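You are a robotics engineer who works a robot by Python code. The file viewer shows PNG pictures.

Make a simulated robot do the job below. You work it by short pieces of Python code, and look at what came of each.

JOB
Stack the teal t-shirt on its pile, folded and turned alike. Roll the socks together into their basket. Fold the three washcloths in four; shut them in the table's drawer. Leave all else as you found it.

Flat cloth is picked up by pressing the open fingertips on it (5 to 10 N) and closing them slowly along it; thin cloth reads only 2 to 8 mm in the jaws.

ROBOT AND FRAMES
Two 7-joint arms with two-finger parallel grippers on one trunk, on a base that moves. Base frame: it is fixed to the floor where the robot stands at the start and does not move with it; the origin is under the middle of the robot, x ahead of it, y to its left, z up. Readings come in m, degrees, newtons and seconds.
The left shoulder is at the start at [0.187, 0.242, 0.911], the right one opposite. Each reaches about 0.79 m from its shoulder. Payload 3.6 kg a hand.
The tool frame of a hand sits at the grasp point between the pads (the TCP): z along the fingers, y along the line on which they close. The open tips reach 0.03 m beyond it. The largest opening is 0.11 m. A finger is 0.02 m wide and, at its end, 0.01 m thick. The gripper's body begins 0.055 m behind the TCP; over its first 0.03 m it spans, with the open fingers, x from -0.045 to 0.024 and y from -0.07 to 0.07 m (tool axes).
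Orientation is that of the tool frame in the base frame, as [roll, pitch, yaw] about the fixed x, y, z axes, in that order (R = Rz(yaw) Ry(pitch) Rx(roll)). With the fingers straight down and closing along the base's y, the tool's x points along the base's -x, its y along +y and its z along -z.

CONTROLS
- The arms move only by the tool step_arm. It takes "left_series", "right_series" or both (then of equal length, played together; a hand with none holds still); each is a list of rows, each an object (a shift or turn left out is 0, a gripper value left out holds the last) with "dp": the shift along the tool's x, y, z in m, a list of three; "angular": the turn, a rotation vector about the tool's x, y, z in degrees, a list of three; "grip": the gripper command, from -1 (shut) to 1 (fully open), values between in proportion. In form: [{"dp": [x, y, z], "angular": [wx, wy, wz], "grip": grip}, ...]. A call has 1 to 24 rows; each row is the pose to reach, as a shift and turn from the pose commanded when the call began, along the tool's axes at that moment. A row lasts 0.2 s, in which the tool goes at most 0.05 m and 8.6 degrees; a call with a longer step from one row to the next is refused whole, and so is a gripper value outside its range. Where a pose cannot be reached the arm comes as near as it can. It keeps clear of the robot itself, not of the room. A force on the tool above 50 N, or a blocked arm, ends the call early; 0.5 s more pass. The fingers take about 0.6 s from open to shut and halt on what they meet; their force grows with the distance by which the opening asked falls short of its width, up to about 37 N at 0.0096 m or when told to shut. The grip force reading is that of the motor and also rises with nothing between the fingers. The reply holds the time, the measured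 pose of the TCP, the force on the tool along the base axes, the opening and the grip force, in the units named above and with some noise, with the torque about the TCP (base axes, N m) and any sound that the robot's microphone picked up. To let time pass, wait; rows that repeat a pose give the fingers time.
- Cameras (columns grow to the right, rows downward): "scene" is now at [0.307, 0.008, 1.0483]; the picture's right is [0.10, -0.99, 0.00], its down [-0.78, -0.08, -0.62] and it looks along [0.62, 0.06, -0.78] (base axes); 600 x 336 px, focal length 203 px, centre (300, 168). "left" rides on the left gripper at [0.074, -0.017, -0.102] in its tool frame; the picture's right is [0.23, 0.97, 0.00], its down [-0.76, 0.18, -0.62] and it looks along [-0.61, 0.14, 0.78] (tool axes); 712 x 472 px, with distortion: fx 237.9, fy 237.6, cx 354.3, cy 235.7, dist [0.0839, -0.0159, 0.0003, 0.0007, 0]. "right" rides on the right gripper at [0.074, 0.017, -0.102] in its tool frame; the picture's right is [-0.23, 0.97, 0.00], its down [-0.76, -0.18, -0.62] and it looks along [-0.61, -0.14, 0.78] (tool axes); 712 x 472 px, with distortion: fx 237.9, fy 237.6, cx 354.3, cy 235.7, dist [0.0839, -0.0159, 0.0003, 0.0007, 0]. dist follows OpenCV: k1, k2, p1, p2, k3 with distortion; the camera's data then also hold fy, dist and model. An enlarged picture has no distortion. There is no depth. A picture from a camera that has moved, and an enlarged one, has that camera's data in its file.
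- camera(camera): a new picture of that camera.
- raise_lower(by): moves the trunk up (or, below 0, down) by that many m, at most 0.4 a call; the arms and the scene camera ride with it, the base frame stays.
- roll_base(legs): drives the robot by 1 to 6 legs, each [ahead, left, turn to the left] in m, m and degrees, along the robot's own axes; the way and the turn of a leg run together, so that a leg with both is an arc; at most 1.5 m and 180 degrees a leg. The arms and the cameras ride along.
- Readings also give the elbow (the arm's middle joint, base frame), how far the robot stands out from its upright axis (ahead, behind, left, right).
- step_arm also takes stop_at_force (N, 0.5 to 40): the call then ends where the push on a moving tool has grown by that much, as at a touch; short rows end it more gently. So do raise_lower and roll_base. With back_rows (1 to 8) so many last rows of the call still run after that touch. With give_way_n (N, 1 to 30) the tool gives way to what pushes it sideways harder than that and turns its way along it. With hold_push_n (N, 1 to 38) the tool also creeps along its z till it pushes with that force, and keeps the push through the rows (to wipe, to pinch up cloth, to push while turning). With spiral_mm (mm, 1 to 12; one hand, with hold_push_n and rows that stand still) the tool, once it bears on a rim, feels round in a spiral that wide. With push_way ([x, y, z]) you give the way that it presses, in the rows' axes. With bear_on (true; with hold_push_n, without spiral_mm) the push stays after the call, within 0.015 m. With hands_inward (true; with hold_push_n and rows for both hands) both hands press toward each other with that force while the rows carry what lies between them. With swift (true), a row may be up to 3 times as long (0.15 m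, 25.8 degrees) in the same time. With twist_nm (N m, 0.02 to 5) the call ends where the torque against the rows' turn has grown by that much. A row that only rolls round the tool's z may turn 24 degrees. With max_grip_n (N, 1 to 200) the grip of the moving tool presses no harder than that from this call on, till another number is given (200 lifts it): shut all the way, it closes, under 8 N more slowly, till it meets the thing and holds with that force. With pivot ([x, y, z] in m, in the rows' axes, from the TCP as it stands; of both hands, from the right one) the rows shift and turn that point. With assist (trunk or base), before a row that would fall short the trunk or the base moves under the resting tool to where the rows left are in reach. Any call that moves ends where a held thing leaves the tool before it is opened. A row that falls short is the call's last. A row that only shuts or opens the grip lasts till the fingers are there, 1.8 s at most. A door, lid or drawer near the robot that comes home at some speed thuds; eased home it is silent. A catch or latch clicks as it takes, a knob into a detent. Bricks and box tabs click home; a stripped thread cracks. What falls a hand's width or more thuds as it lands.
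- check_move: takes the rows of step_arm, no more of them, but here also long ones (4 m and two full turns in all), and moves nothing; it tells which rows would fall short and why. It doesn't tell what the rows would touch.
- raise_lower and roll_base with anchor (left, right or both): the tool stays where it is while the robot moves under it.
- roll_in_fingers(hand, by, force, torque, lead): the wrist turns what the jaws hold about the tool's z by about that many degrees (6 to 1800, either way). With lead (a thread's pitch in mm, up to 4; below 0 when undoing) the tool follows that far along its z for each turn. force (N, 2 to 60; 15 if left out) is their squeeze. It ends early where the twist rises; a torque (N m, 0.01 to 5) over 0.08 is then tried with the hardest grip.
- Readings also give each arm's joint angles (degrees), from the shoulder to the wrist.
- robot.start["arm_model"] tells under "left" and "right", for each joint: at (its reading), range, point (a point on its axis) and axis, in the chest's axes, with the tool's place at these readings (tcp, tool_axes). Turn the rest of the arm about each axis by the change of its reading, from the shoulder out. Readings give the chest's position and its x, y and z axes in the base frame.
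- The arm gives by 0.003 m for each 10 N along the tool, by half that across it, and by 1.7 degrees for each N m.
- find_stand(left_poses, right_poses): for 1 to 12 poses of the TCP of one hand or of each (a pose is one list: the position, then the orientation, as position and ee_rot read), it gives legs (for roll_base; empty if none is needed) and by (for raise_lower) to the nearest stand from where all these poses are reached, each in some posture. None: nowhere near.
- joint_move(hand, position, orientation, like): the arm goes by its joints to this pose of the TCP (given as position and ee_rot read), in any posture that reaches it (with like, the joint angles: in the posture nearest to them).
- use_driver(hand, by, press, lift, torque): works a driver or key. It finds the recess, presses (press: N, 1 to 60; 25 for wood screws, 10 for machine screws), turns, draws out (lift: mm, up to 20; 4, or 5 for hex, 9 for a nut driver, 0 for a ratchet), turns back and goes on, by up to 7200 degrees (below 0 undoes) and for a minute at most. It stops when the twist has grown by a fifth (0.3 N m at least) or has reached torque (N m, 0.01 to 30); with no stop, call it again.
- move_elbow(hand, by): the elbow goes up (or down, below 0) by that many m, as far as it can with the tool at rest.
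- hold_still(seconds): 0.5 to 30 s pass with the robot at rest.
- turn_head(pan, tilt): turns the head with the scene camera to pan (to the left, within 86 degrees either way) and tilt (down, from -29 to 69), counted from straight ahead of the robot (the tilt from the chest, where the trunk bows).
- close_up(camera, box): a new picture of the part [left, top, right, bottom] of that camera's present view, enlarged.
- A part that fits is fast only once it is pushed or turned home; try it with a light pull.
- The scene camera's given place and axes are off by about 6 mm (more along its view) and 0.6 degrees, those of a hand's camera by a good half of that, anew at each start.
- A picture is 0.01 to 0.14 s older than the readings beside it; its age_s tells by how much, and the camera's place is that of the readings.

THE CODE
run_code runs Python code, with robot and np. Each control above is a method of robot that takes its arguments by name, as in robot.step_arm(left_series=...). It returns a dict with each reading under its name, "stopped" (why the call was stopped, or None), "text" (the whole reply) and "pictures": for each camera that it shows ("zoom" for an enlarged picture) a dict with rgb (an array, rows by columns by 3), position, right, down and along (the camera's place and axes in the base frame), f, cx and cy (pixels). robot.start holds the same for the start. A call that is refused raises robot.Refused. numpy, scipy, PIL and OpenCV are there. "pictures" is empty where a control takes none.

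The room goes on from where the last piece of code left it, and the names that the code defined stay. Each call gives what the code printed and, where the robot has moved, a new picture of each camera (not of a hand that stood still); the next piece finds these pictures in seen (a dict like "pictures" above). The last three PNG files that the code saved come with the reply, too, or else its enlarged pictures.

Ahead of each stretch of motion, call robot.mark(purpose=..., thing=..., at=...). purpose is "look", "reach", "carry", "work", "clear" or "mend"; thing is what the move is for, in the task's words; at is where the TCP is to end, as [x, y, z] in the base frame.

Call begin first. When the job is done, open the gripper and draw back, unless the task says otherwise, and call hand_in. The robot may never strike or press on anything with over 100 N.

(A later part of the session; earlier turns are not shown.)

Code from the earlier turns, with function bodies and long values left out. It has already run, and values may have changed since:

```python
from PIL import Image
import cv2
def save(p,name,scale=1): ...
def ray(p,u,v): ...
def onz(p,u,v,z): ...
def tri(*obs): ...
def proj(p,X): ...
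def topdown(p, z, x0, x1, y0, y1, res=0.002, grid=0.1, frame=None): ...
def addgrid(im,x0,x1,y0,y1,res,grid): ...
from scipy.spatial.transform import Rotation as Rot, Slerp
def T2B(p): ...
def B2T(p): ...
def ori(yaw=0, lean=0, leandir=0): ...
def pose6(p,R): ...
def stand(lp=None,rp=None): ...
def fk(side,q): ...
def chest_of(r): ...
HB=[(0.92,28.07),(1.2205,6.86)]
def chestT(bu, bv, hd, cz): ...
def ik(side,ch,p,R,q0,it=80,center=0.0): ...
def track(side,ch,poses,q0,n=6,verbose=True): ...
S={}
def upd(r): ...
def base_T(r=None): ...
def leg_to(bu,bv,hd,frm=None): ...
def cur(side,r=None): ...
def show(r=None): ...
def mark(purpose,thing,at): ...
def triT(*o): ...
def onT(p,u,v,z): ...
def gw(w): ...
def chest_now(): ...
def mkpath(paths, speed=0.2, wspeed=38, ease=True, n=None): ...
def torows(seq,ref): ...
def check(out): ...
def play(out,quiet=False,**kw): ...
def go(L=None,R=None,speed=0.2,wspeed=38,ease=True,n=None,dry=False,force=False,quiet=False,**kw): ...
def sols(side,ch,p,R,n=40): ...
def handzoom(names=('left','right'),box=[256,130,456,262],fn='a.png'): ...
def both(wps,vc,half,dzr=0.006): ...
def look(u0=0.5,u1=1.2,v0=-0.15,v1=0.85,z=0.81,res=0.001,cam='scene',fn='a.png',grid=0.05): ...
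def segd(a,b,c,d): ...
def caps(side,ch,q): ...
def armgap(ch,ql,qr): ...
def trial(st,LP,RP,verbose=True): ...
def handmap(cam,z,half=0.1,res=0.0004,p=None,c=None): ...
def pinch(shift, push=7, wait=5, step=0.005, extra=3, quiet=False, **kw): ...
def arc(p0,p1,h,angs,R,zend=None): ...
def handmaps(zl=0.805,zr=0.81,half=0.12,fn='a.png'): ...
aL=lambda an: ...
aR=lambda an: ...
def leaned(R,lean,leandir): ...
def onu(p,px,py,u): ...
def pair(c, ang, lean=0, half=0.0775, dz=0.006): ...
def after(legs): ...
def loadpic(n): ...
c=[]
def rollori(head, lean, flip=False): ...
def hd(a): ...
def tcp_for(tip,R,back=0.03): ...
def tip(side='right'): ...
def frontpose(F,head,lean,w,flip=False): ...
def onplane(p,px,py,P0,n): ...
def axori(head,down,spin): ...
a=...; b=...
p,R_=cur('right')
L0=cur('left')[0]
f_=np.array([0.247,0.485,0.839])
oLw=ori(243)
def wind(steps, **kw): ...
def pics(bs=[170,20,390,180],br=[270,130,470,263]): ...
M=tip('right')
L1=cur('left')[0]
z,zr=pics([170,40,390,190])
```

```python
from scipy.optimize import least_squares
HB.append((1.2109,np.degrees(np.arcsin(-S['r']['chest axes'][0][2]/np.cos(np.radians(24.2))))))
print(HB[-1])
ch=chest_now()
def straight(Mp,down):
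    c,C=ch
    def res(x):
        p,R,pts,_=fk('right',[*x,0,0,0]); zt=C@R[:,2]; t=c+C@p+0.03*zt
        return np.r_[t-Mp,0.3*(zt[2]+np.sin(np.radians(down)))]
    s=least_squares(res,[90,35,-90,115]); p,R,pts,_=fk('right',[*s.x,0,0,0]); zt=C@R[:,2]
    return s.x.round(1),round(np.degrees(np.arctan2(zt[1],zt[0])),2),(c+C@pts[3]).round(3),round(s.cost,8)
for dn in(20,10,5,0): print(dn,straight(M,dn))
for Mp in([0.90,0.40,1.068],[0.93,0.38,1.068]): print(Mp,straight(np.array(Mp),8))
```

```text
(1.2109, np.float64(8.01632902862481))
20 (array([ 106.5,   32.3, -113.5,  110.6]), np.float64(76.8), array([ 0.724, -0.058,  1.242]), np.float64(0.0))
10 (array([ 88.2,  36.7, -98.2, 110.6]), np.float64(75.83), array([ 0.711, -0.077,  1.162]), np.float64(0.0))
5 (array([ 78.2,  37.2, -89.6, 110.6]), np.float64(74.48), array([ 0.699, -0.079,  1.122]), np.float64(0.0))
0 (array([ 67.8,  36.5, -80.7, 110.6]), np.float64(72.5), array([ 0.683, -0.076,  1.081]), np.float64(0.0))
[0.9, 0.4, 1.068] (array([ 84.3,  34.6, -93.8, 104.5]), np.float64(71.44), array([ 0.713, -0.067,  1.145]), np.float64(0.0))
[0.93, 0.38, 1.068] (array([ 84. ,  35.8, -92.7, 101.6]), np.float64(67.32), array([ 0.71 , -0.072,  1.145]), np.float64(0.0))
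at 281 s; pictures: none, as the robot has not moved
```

```python
q,HS,el,_=straight(M,18); print(q,HS,el)
L2=cur('left')[0]
wind([(264,18,HS,M,L2+[0.001,0,-0.011],ori(243+13))])
print(B2T(S['r']['right_elbow']))
by=float(el[2]-S['r']['right_elbow'][2]); print(by)
upd(robot.move_elbow(hand='right',by=by)); show(); print(B2T(S['r']['right_elbow']))
```

```text
[ 103.1   33.5 -110.6  110.6] 76.79 [ 0.722 -0.063  1.226]
t 283.1 stopped: None base [0.377 0.324 0.2  ] chest z 1.2109
  left [0.8601 0.4044 1.2543] z [ 0.  0. -1.] x [0.24 0.97 0.  ] F [ 0.3 -0.3 -1.5] w 0.0048 gf 37.1 q [130, 18, -95, 77, -105, 127, 92]
  right [0.8541 0.3737 1.0771] z [ 0.22  0.93 -0.31] x [ 0.98 -0.2   0.1 ] F [-0.4 -0.9  1.6] w 0.0036 gf 36.9 q [43, 15, -35, 111, -132, 72, 41]
  >> left joints allow a turn about the tool's z of: [260.0, -80.0]
  >> right joints allow a turn about the tool's z of: [160.0, -320.0]
[0.64736936 0.02286822 0.9761    ]
0.2499
t 285.2 stopped: None base [0.377 0.324 0.2  ] chest z 1.2136
  left [0.8598 0.4042 1.2545] z [ 0.  0. -1.] x [0.24 0.97 0.01] F [ 0.6 -0.6 -2.2] w 0.0048 gf 37.1 q [130, 18, -95, 78, -105, 126, 92]
  right [0.8533 0.3732 1.0772] z [ 0.21  0.93 -0.31] x [ 0.98 -0.19  0.1 ] F [-0.8 -0.6  1.9] w 0.0036 gf 36.9 q [101, 34, -109, 111, -94, 1, 85]
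[ 0.72132108 -0.06402277  1.2218    ]
at 285 s; pictures: scene, right, left
```

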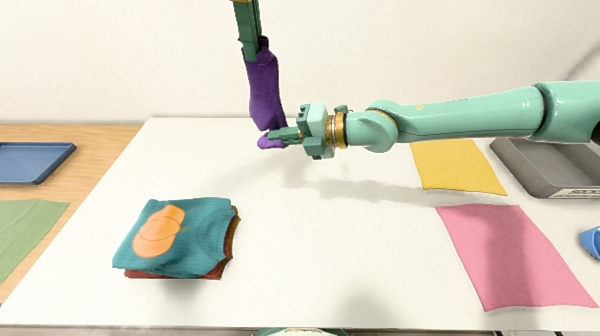

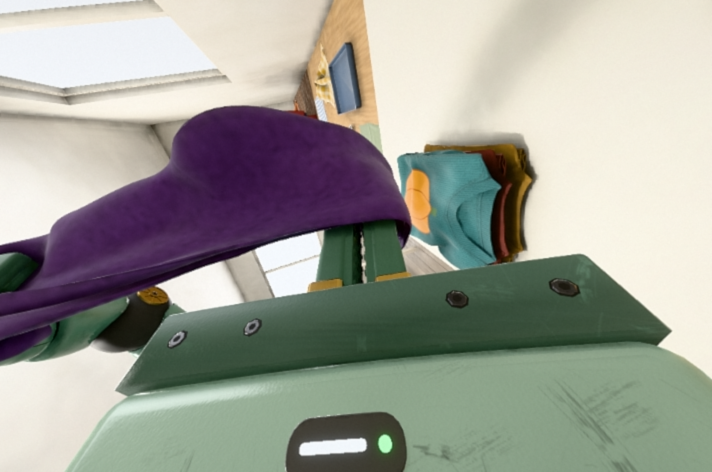

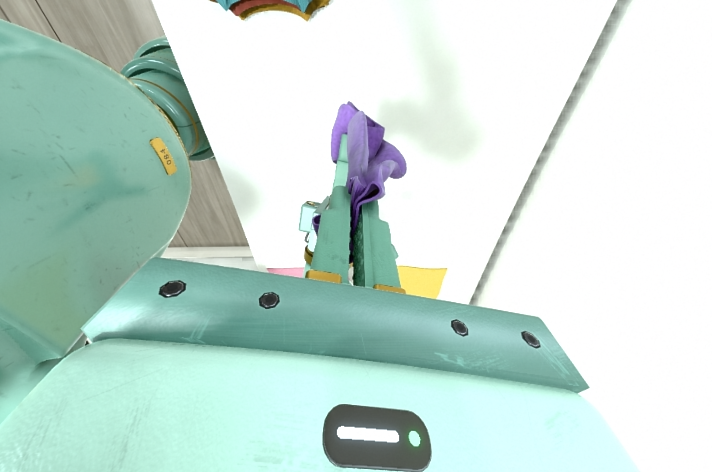

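```python
p,Rw=cur('right'); a_=Rw.apply([0,0,1]); M=tip('right'); f2=np.array([0,0,1.])-a_*a_[2]; f2/=np.linalg.norm(f2)
d=tip('left')-M; print('D',d@f2,'e',d@a_,'side',d@np.cross(a_,f2))
side=np.cross(a_,f2); s0=d@side; oLw=ori(256)
def wstep(sp,D,e,sd=None,lo=None):
    lo=lo or oLw
    return (p,Rw*Rot.from_euler('z',sp,degrees=True)),(tcp_for(M+f2*D+a_*e+side*(s0 if sd is None else sd),lo),lo)
st=[wstep(50,0.130,-0.040),wstep(100,0.112,-0.034),wstep(160,0.09,-0.028),wstep(220,0.07,-0.025),wstep(260,0.07,-0.025)]
go(L=[s[1] for s in st],R=[s[0] for s in st],speed=0.1,wspeed=40,dry=True)
go(L=[s[1] for s in st[:2]],R=[s[0] for s in st[:2]],speed=0.1,wspeed=40)
z,zr=pics([200,70,350,175])
```

```text
D 0.14995612497820915 e -0.04499066205950711 side -0.0005354393482707319
rows 34 check: every row is in reach
t 288.7 stopped: None base [0.377 0.324 0.2  ] chest z 1.2131
  left [0.8597 0.4029 1.2153] z [ 0. -0. -1.] x [ 0.24  0.97 -0.  ] F [ 0.5 -0.3 -1.4] w 0.0048 gf 37.9 q [125, 20, -94, 83, -106, 122, 98]
  right [0.8529 0.3735 1.0769] z [ 0.22  0.93 -0.31] x [-0.13 -0.29 -0.95] F [-0.6 -0.8  1.8] w 0.0034 gf 37.6 q [103, 33, -111, 111, -38, -1, 131]
  >> left joints allow a turn about the tool's z of: [270.0, -100.0]
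  >> right joints allow a turn about the tool's z of: [240.0, -360.0]
at 289 s; pictures: scene, right, left, b.png, a.png
```

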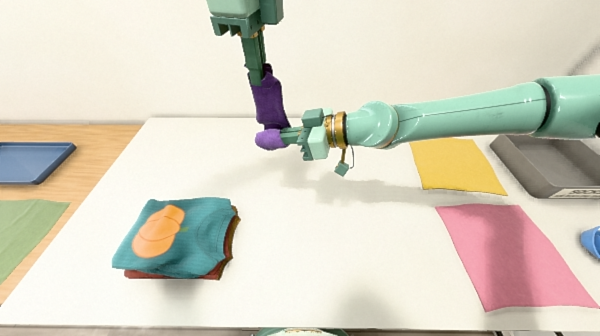

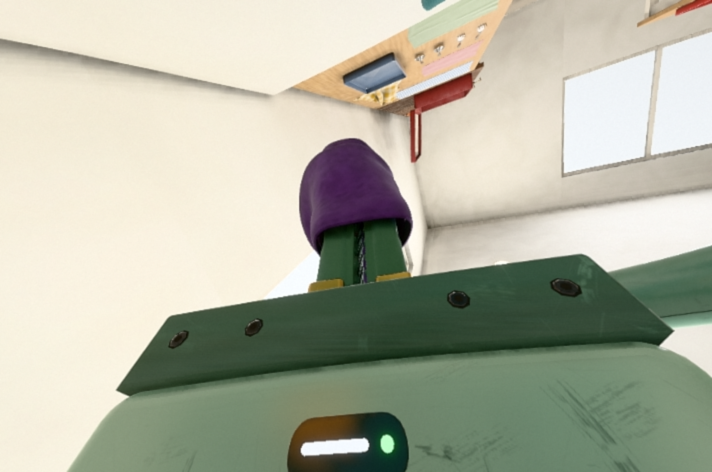

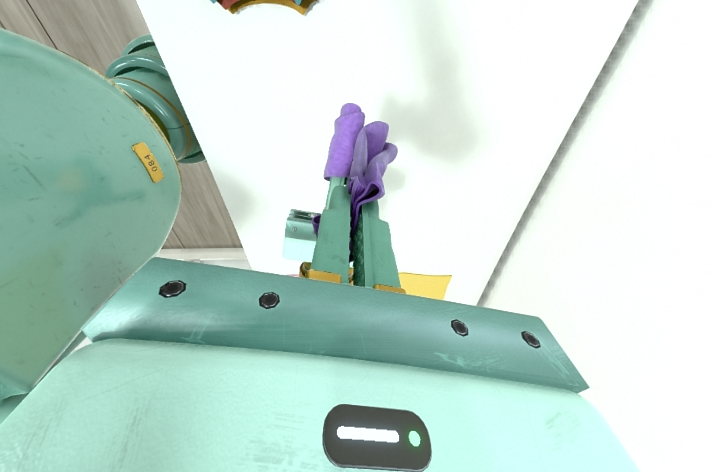

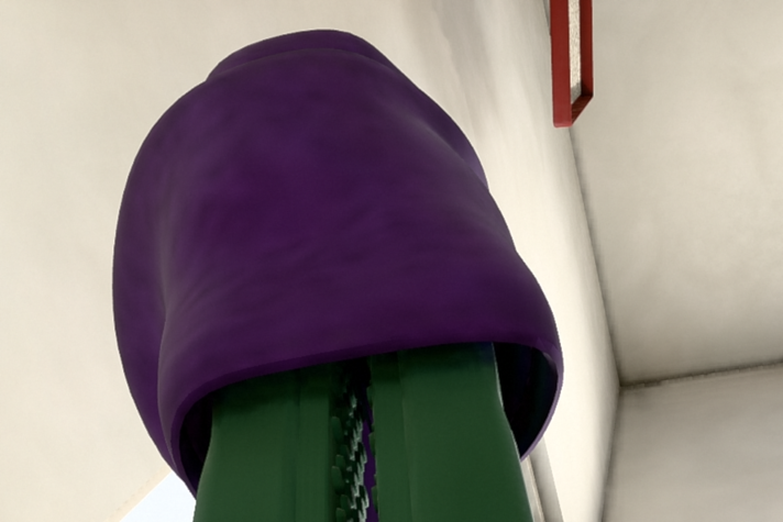

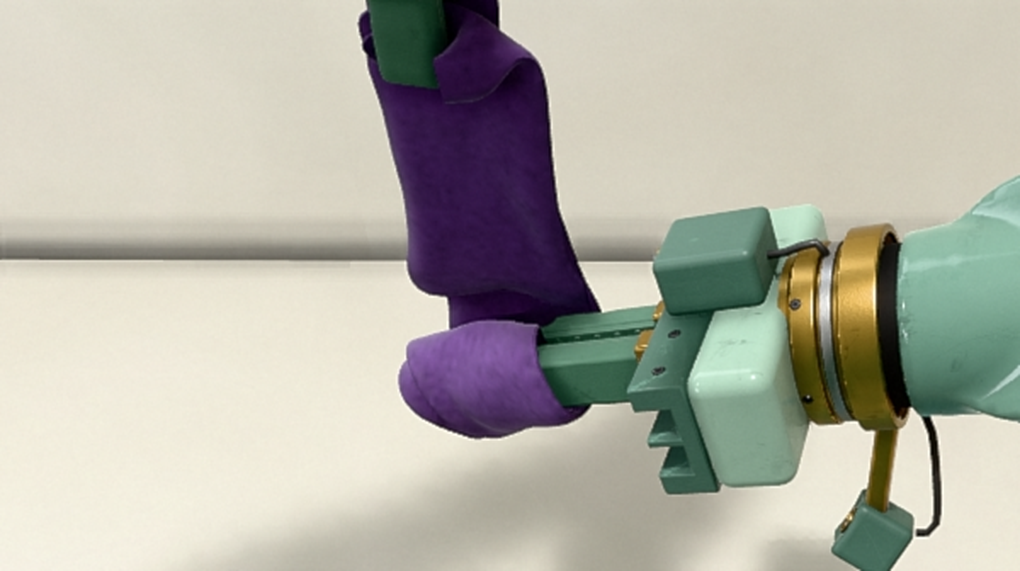

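```python
st=[wstep(155,0.090,-0.021),wstep(205,0.070,-0.014)]
go(L=[s[1] for s in st],R=[s[0] for s in st],speed=0.1,wspeed=40)
z,zr=pics([200,75,350,180],[260,110,470,250])
```

```text
t 292.6 stopped: None base [0.377 0.324 0.2  ] chest z 1.2131
  left [0.8617 0.4101 1.1689] z [ 0. -0. -1.] x [ 0.24  0.97 -0.  ] F [ 0.4 -0.6 -0.9] w 0.0048 gf 36.8 q [120, 22, -94, 89, -108, 116, 103]
  right [0.8545 0.3734 1.0772] z [ 0.21  0.93 -0.31] x [-0.9   0.31  0.31] F [-0.7 -0.6  1.1] w 0.0034 gf 36.2 q [102, 33, -111, 110, 23, 1, 173]
  >> left joints allow a turn about the tool's z of: [270.0, -70.0]
  >> right joints allow a turn about the tool's z of: [140.0, -360.0]
at 293 s; pictures: scene, right, left, b.png, a.png
```

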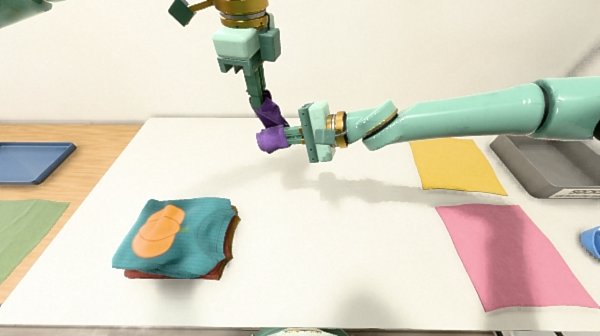

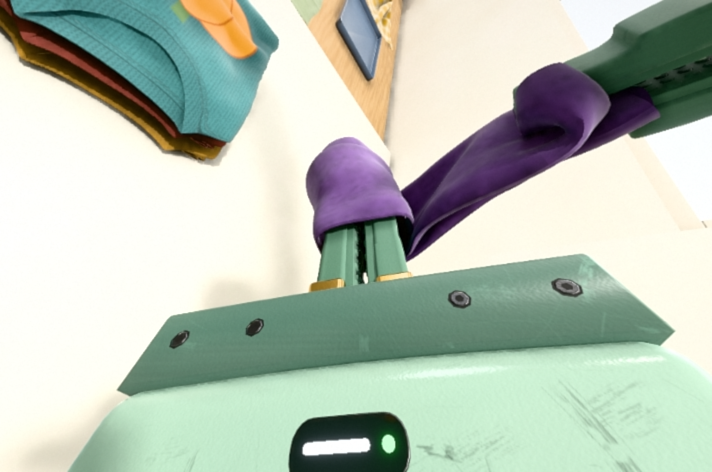

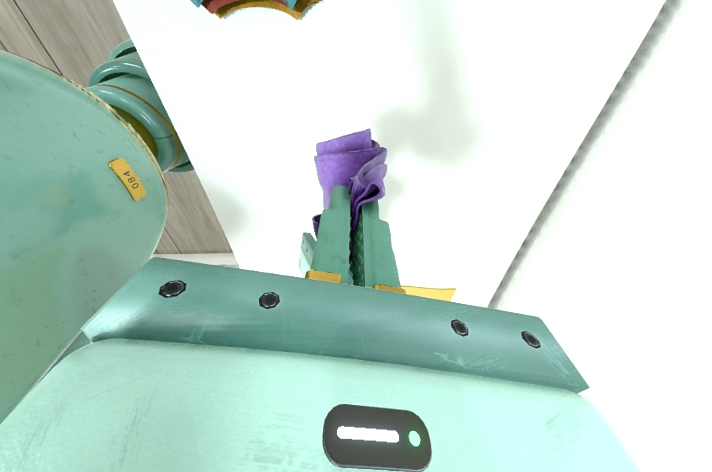

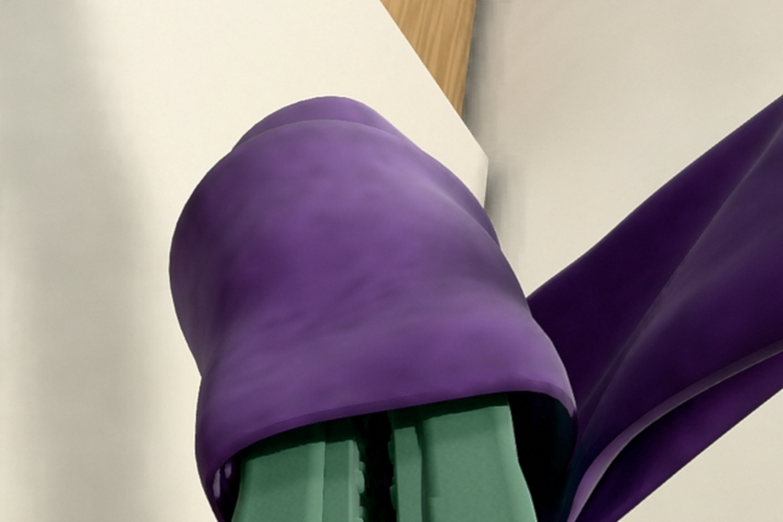

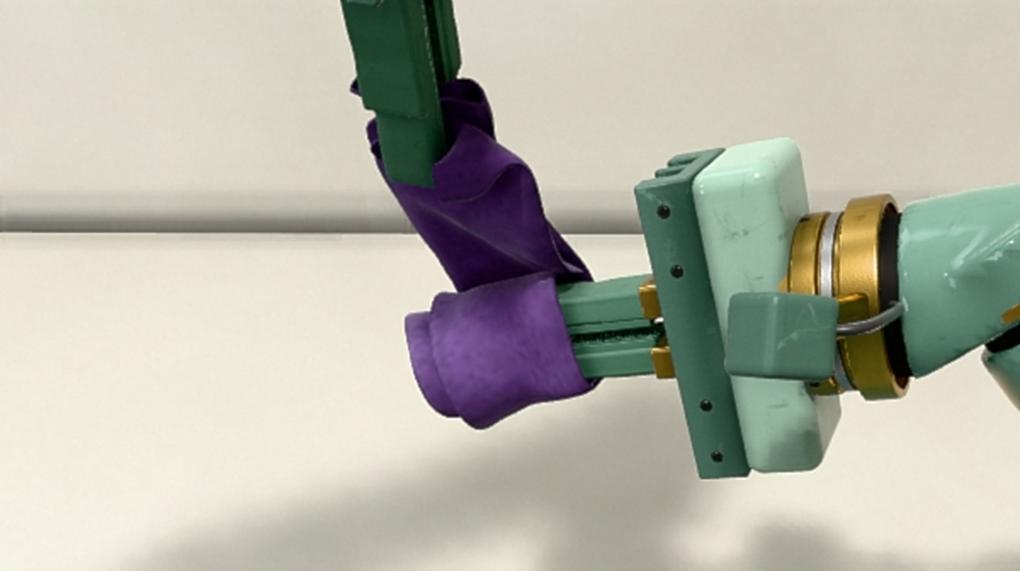

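```python
st=[wstep(212,0.057,-0.011,-0.02),wstep(220,0.036,-0.008,-0.038),wstep(225,0.016,-0.007,-0.046)]
go(L=[s[1] for s in st],R=[s[0] for s in st],speed=0.05,wspeed=30)
z,zr=pics([200,85,350,190],[230,90,490,263])
```

```text
t 296.0 stopped: None base [0.377 0.324 0.2  ] chest z 1.2131
  left [0.8159 0.4092 1.1166] z [ 0.01  0.   -1.  ] x [0.24 0.97 0.  ] F [ 6.7 -1.9  1.1] w 0.0049 gf 36.6 q [114, 27, -92, 105, -111, 111, 118]
  right [0.8502 0.374  1.076 ] z [ 0.21  0.93 -0.31] x [-0.71  0.36  0.6 ] F [-7.2  1.1 -1. ] w 0.0034 gf 37.2 q [102, 34, -110, 111, 44, 0, 173]
  >> left joints allow a turn about the tool's z of: [290.0, -80.0]
  >> right joints allow a turn about the tool's z of: [120.0, -360.0]
at 297 s; pictures: scene, right, left, b.png, a.png
```

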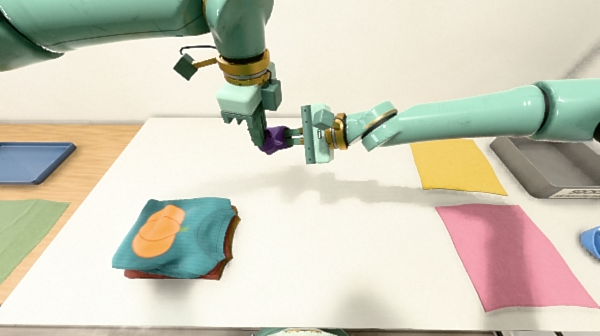

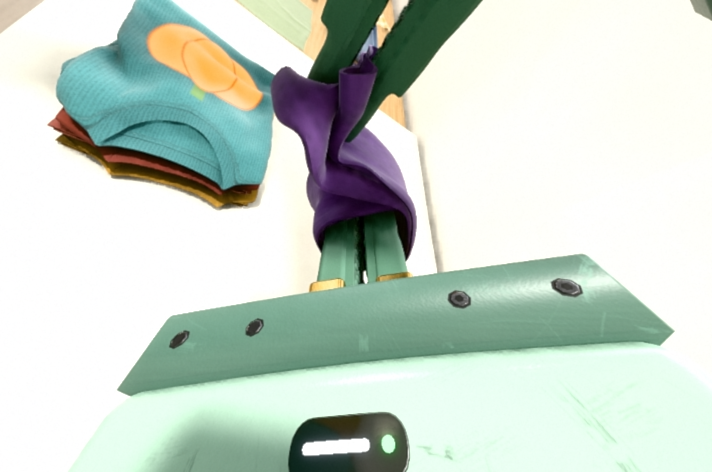

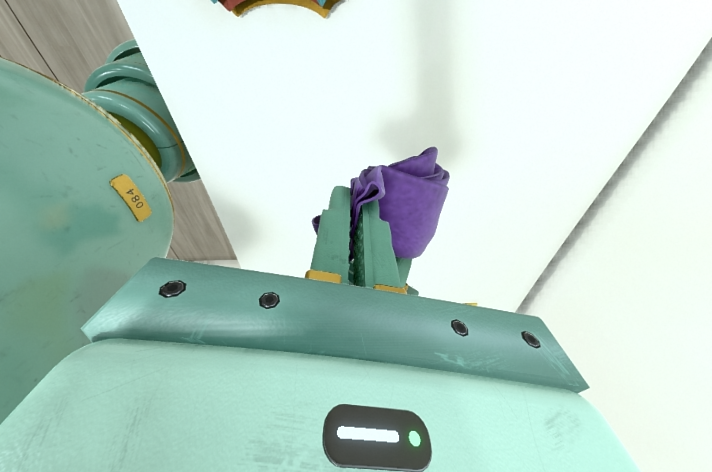

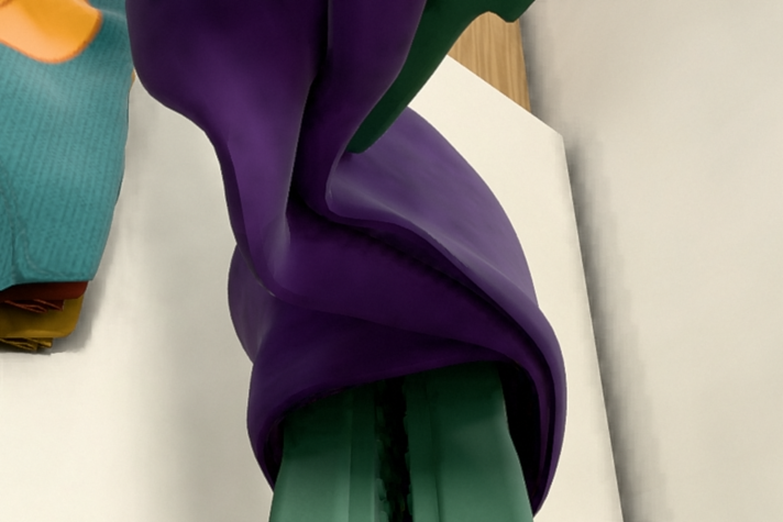

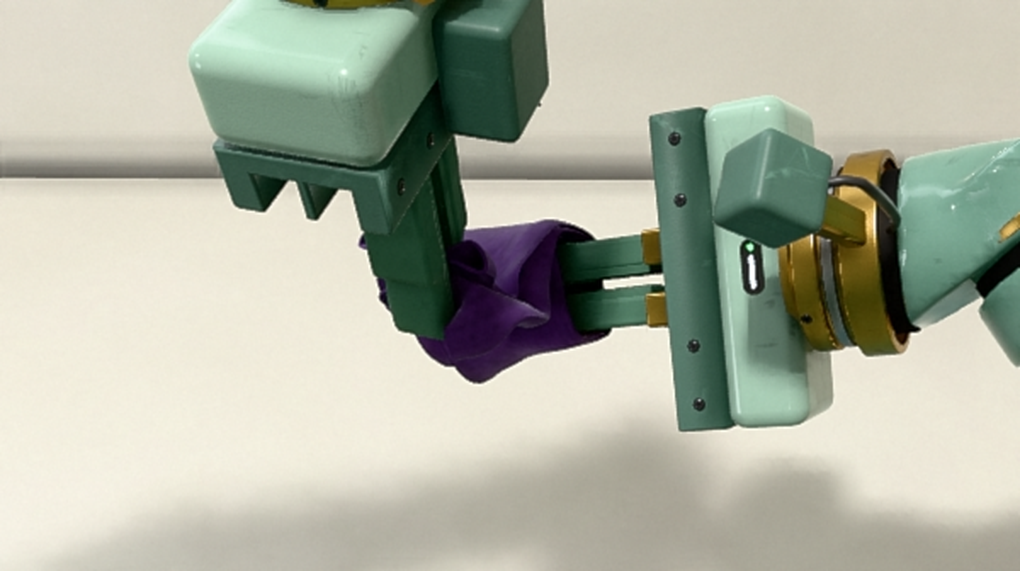

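```python
import inspect
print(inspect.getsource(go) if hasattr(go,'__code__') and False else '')
for s in ['left','right']:
    p_,R_=cur(s); print(s,p_.round(4),R_.round(2).tolist())
print(base_T())
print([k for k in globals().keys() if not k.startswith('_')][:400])
a=robot.camera(camera='scene'); b=robot.camera(camera='left'); c=robot.camera(camera='right')
from PIL import Image
for n,x in (('scene',a),('left',b),('right',c)):
    im=Image.fromarray(x['pictures'][n]['rgb']); im=im.resize((im.width*2,im.height*2),Image.LANCZOS); im.save(n+'_now.png')
print(c['text'])
```

```text
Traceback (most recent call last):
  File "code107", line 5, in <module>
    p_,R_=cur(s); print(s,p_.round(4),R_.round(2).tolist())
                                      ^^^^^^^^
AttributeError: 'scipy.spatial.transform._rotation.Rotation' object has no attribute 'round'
at 297 s; pictures: none, as the robot has not moved
```

```python
for s in ['left','right']:
    p_,R_=cur(s); print(s,p_.round(4),R_.as_matrix().round(2).tolist())
print(base_T())
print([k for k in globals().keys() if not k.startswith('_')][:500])
a=robot.camera(camera='scene'); b=robot.camera(camera='left'); c=robot.camera(camera='right')
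from PIL import Image
for n,x in (('scene',a),('left',b),('right',c)):
    im=Image.fromarray(x['pictures'][n]['rgb']); im=im.resize((im.width*2,im.height*2),Image.LANCZOS); im.save(n+'_now.png')
print(c['text'])
import inspect
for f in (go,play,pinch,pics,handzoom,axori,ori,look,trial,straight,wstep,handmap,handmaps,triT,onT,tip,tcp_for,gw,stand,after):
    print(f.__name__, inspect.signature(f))
```

```text
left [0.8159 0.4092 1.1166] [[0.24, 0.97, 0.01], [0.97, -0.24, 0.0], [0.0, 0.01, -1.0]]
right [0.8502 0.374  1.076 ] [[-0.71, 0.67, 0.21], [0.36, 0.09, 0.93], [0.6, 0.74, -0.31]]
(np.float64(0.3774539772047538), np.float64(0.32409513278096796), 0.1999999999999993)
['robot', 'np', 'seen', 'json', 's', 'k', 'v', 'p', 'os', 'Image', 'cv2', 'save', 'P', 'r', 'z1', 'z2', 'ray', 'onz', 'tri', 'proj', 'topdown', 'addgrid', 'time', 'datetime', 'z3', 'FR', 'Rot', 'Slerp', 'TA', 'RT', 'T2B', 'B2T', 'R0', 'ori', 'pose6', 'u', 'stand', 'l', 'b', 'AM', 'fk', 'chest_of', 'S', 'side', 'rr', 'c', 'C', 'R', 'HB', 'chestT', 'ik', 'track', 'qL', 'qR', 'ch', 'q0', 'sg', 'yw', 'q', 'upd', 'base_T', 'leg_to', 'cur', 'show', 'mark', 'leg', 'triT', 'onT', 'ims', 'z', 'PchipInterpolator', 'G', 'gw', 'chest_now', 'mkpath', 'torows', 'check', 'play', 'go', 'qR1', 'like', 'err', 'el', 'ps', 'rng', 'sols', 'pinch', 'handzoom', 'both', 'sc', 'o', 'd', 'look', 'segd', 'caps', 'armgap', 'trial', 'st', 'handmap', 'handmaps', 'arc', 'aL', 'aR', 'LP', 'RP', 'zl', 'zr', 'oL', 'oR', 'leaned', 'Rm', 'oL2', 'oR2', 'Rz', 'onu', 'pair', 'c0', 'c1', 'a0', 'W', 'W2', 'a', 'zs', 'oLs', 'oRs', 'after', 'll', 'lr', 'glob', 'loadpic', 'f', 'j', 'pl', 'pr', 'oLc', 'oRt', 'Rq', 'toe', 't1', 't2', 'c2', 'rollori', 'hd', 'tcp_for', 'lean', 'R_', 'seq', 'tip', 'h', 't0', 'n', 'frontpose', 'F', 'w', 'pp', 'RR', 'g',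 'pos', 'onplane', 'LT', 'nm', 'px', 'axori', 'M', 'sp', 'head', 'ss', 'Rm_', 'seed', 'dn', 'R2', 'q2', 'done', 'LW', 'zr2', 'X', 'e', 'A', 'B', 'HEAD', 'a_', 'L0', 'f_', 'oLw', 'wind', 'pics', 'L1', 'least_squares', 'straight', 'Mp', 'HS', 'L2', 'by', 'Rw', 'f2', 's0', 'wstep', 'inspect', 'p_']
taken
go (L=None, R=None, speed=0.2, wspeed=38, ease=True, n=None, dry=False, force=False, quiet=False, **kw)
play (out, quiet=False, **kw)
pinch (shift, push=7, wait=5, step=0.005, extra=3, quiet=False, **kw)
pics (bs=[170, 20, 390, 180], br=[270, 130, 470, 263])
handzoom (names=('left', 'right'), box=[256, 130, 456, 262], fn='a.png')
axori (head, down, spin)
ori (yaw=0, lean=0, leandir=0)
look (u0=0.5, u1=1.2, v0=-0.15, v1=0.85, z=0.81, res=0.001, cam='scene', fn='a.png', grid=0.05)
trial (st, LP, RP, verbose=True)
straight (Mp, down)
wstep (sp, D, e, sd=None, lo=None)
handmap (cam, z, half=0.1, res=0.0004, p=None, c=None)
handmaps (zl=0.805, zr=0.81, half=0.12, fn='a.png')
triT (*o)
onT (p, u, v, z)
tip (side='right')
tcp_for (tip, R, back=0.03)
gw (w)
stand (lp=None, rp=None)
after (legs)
at 301 s; pictures: scene_now.png, left_now.png, right_now.png
```

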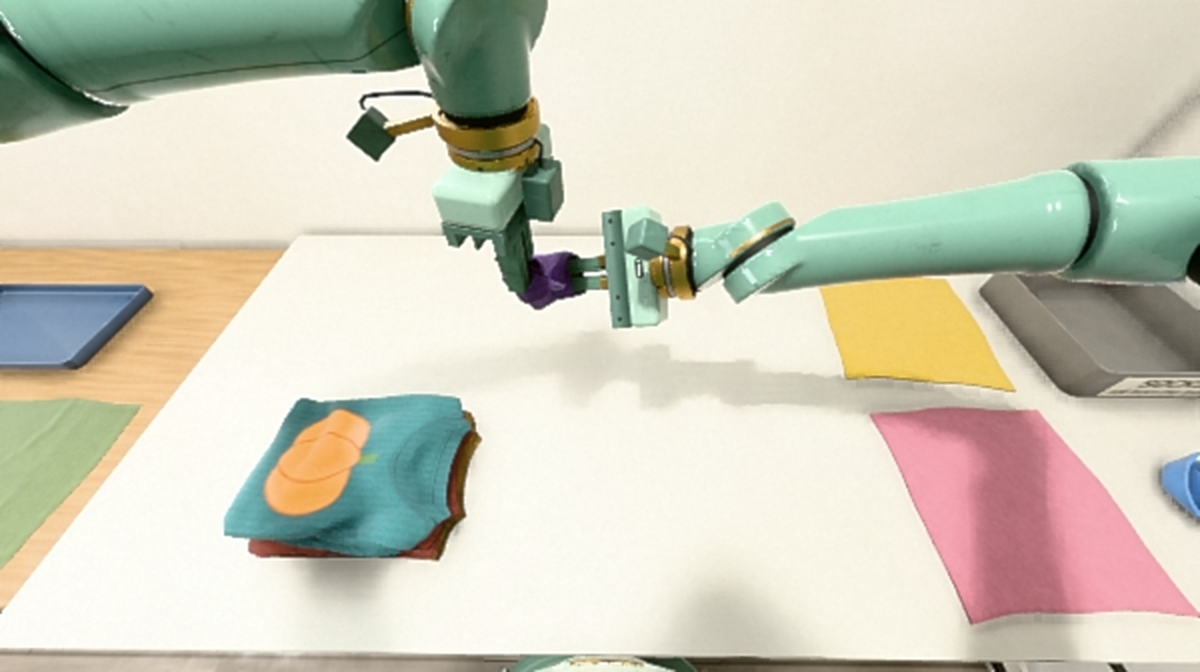

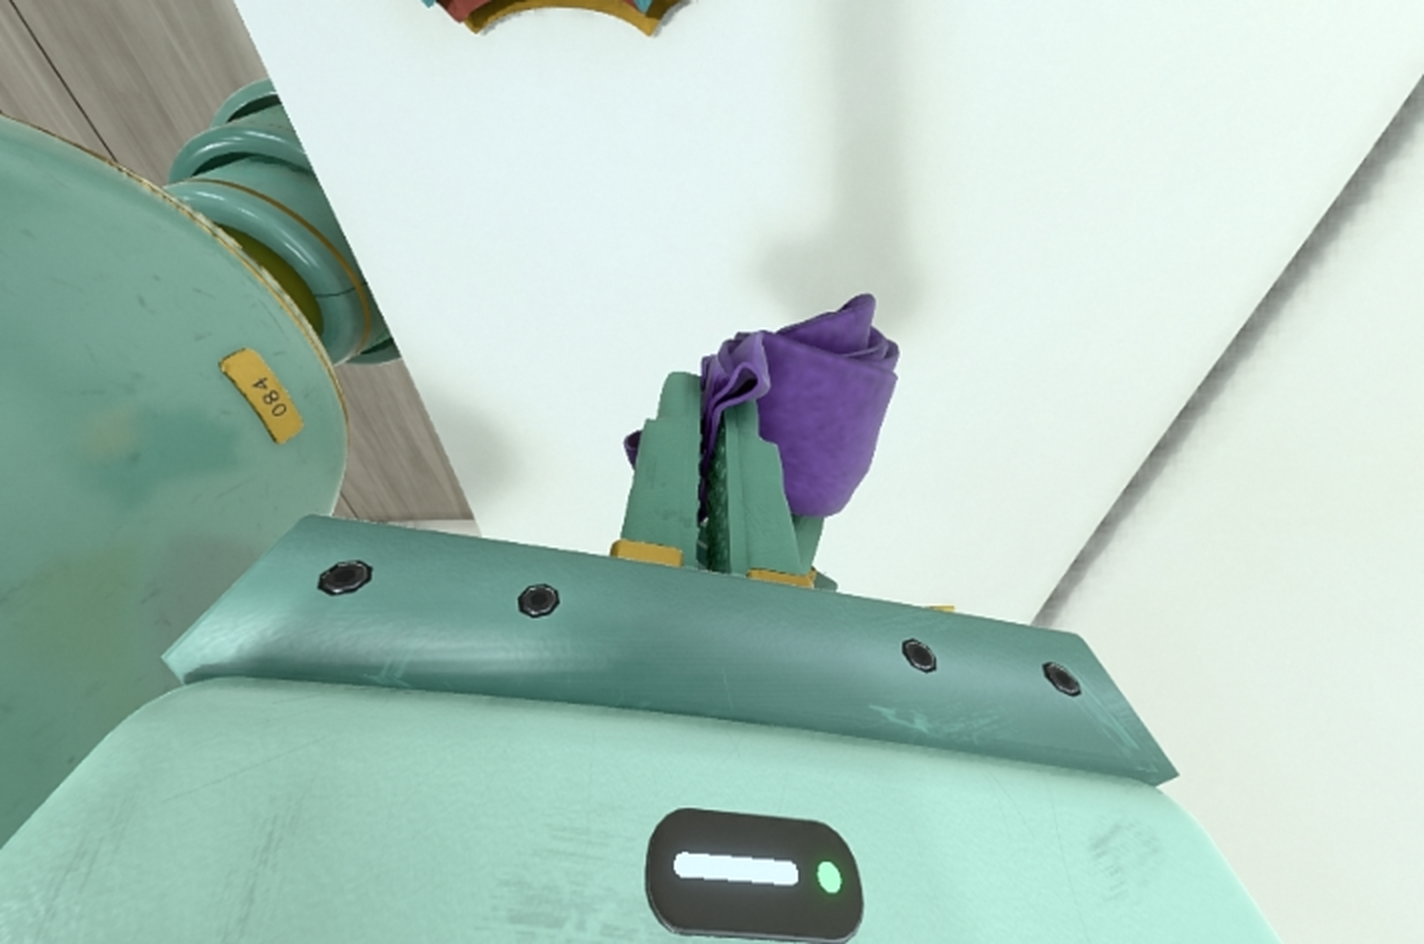

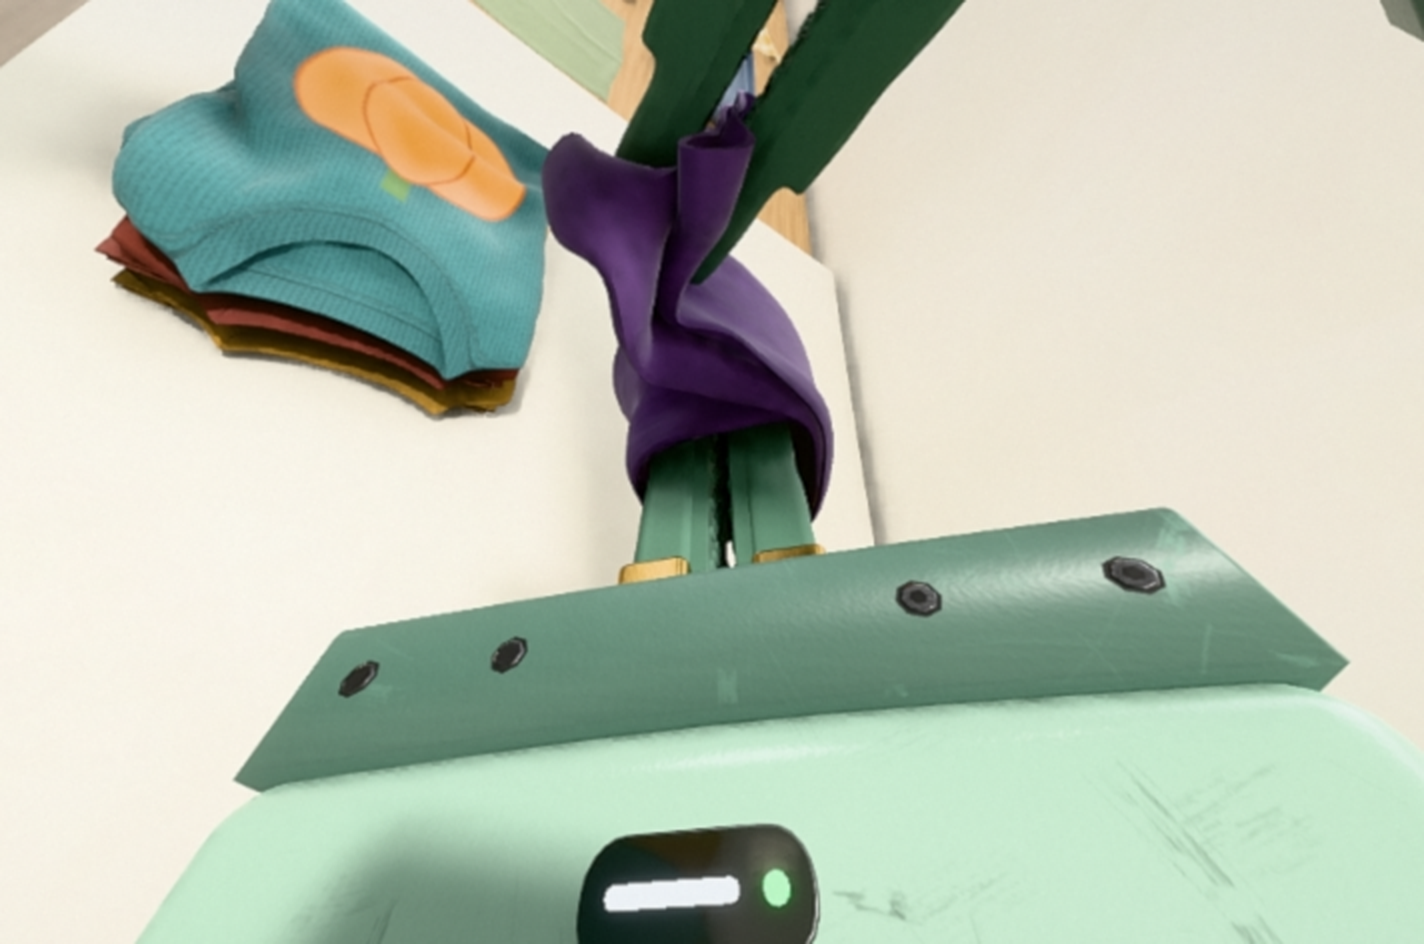

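```python
pL,RL=cur('left')
print(side if not isinstance(side,str) else 'side overwritten', a_, f2, M)
far=np.cross(a_,f2); far=far/np.linalg.norm(far)
if far[0]<0: far=-far
print('far',far)
# clamp pose: square on the axis
oLc2=leaned(ori(256),18,77+180)
print(oLc2.as_matrix().round(2))
Cc=M+a_*0.014
above=Cc+f2*0.085
mark('clear','socks',above)
go(L=[(pL-far*0.009,RL,0.026),(pL-far*0.012+np.array([0,0,0.03]),RL,0.034),(above,oLc2,0.075)],speed=0.09,wspeed=25)
show()
pics()
```

```text
[ 9.74179900e-01 -2.25773168e-01 -1.38777878e-17] [ 0.21483482  0.92698245 -0.30748908] [0.06942278 0.29954968 0.95155161] [0.85971234 0.40102016 1.06797533]
far [ 9.74179900e-01 -2.25773168e-01 -1.38777878e-17]
[[ 0.23  0.97 -0.07]
 [ 0.92 -0.24 -0.3 ]
 [-0.31  0.01 -0.95]]
t 302.6 stopped: None base [0.377 0.324 0.2  ] chest z 1.2131
  left [0.8678 0.4398 1.1428] z [-0.08 -0.29 -0.95] x [ 0.23  0.92 -0.31] F [ 0.1 -0.  -0.5] w 0.075 gf 0.2 q [108, 34, -85, 92, -101, 107, 102]
  right [0.8528 0.3727 1.0773] z [ 0.21  0.93 -0.31] x [-0.71  0.36  0.6 ] F [-0.3 -0.9  0.4] w 0.0034 gf 36.7 q [102, 34, -110, 111, 44, 0, 173]
  >> left joints allow a turn about the tool's z of: [270.0, -70.0]
t 302.6 stopped: None base [0.377 0.324 0.2  ] chest z 1.2131
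  left [0.8678 0.4398 1.1428] z [-0.08 -0.29 -0.95] x [ 0.23  0.92 -0.31] F [ 0.1 -0.  -0.5] w 0.075 gf 0.2 q [108, 34, -85, 92, -101, 107, 102]
  right [0.8528 0.3727 1.0773] z [ 0.21  0.93 -0.31] x [-0.71  0.36  0.6 ] F [-0.3 -0.9  0.4] w 0.0034 gf 36.7 q [102, 34, -110, 111, 44, 0, 173]
  >> left joints allow a turn about the tool's z of: [270.0, -70.0]
at 303 s; pictures: scene, left, b.png, a.png
```

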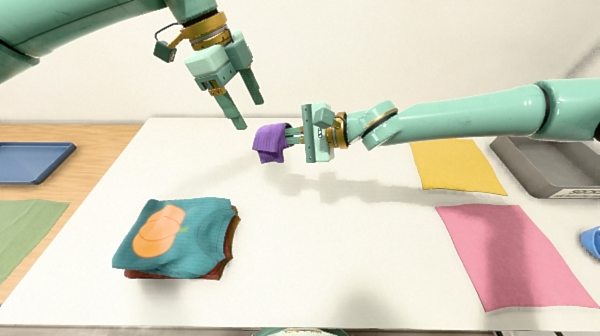

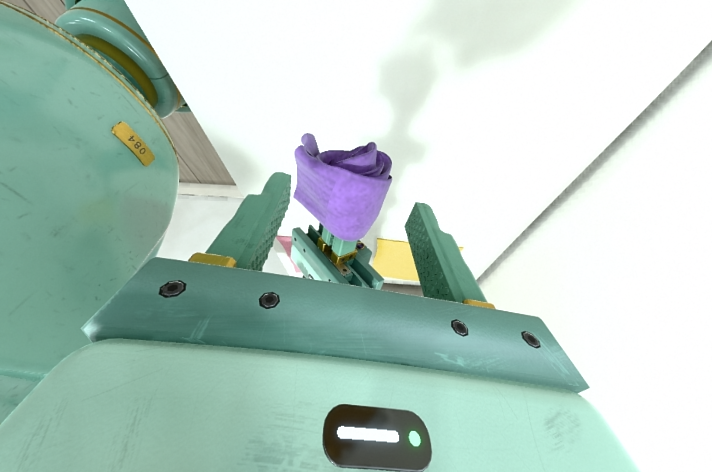

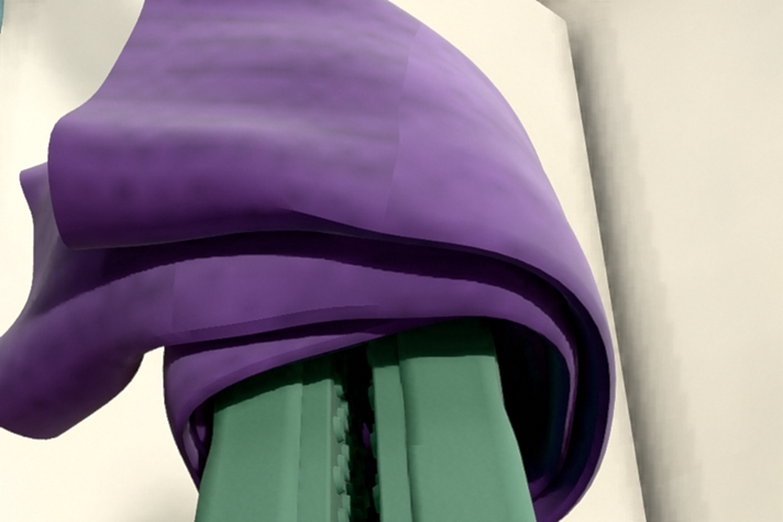

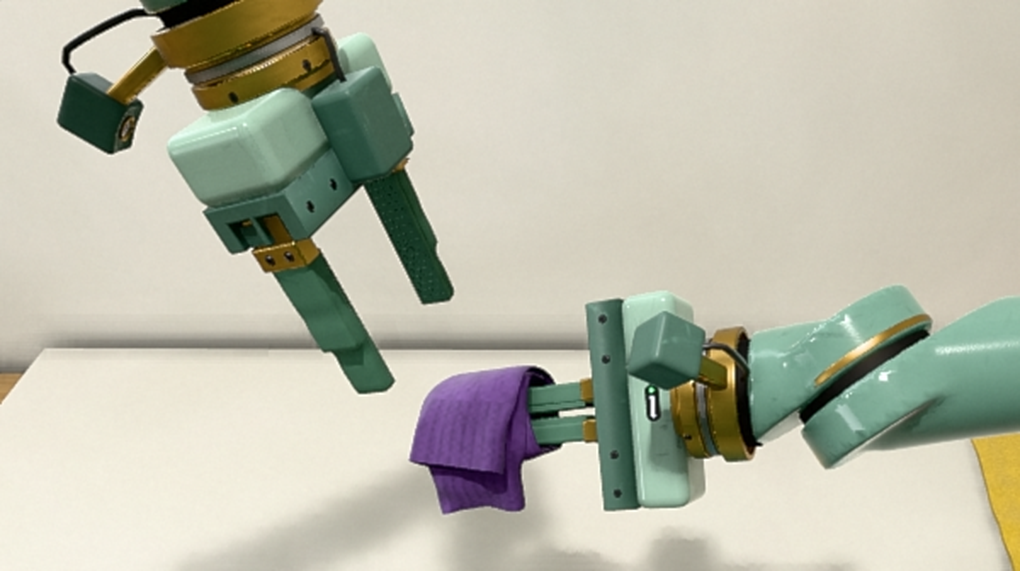

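```python
zl_=robot.close_up(camera='left',box=[260,110,440,270])['pictures']['zoom']
save(zl_,'a.png',1)
zs_=robot.close_up(camera='scene',box=[235,105,315,175])['pictures']['zoom']
save(zs_,'b.png',1)
print(zl_['rgb'].shape,zs_['rgb'].shape)
im=zl_['rgb'].copy()
def pj(pic,pT):
    d=T2B(np.array(pT))-np.array(pic['position']); z=d@np.array(pic['along'])
    return (pic['cx']+pic['f']*(d@np.array(pic['right']))/z, pic['cy']+pic['f']*(d@np.array(pic['down']))/z)
for e_,col in ((0,(255,0,0)),(0.014,(0,255,0)),(0.028,(0,0,255))):
    pts=[pj(zl_,M+a_*e_+0.027*(np.cos(t)*far+np.sin(t)*f2)) for t in np.linspace(0,2*np.pi,40)]
    cv2.polylines(im,[np.int32(pts)],True,col,1)
    x,y=pj(zl_,M+a_*e_); cv2.circle(im,(int(x),int(y)),3,col,-1)
Image.fromarray(im).save('a.png')
im=zs_['rgb'].copy()
for e_,col in ((0,(255,0,0)),(0.014,(0,255,0)),(0.028,(0,0,255))):
    pts=[pj(zs_,M+a_*e_+0.027*(np.cos(t)*far+np.sin(t)*f2)) for t in np.linspace(0,2*np.pi,40)]
    cv2.polylines(im,[np.int32(pts)],True,col,1)
Image.fromarray(im).save('b.png')
print(tip('right'))
```

```text
(475, 712, 3) (336, 600, 3)
[0.85925237 0.40057481 1.06811692]
at 303 s; pictures: a.png, b.png
```

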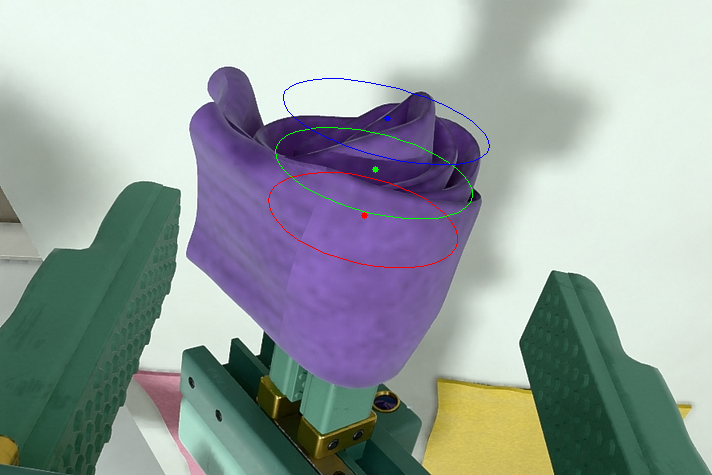

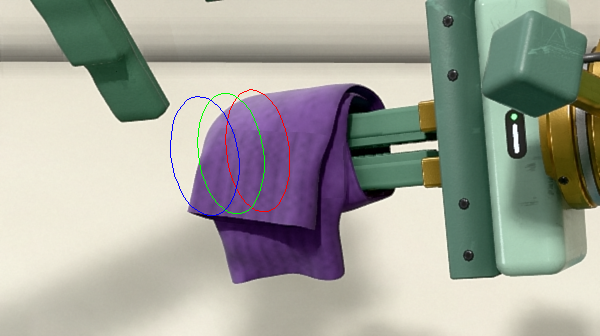

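```python
Cc=M+a_*0.000-f2*0.002
mark('reach','socks',Cc)
go(L=[(Cc+f2*0.04-far*0.005,oLc2,0.095),(Cc-far*0.003,oLc2,0.085)],speed=0.12,quiet=True)
go(L=[(Cc,oLc2,0.0)],n=8,max_grip_n=3)
zl_=robot.close_up(camera='left',box=[230,110,470,300])['pictures']['zoom']; save(zl_,'c.png',1)
pics(bs=[200,70,350,190])
```

```text
t 313.0 stopped: None base [0.377 0.324 0.2  ] chest z 1.2131
  left [0.8594 0.4006 1.0663] z [-0.07 -0.3  -0.95] x [ 0.23  0.92 -0.31] F [ 2.2 -0.9 -0.1] w 0.0485 gf 2.0 q [99, 31, -86, 97, -106, 96, 112]
  right [0.8525 0.3729 1.0774] z [ 0.21  0.93 -0.31] x [-0.71  0.36  0.6 ] F [-2.3 -0.2  1. ] w 0.0034 gf 36.7 q [102, 34, -110, 111, 44, 0, 173]
  >> left joints allow a turn about the tool's z of: [280.0, -60.0]
at 314 s; pictures: scene, left, c.png, b.png, a.png
```

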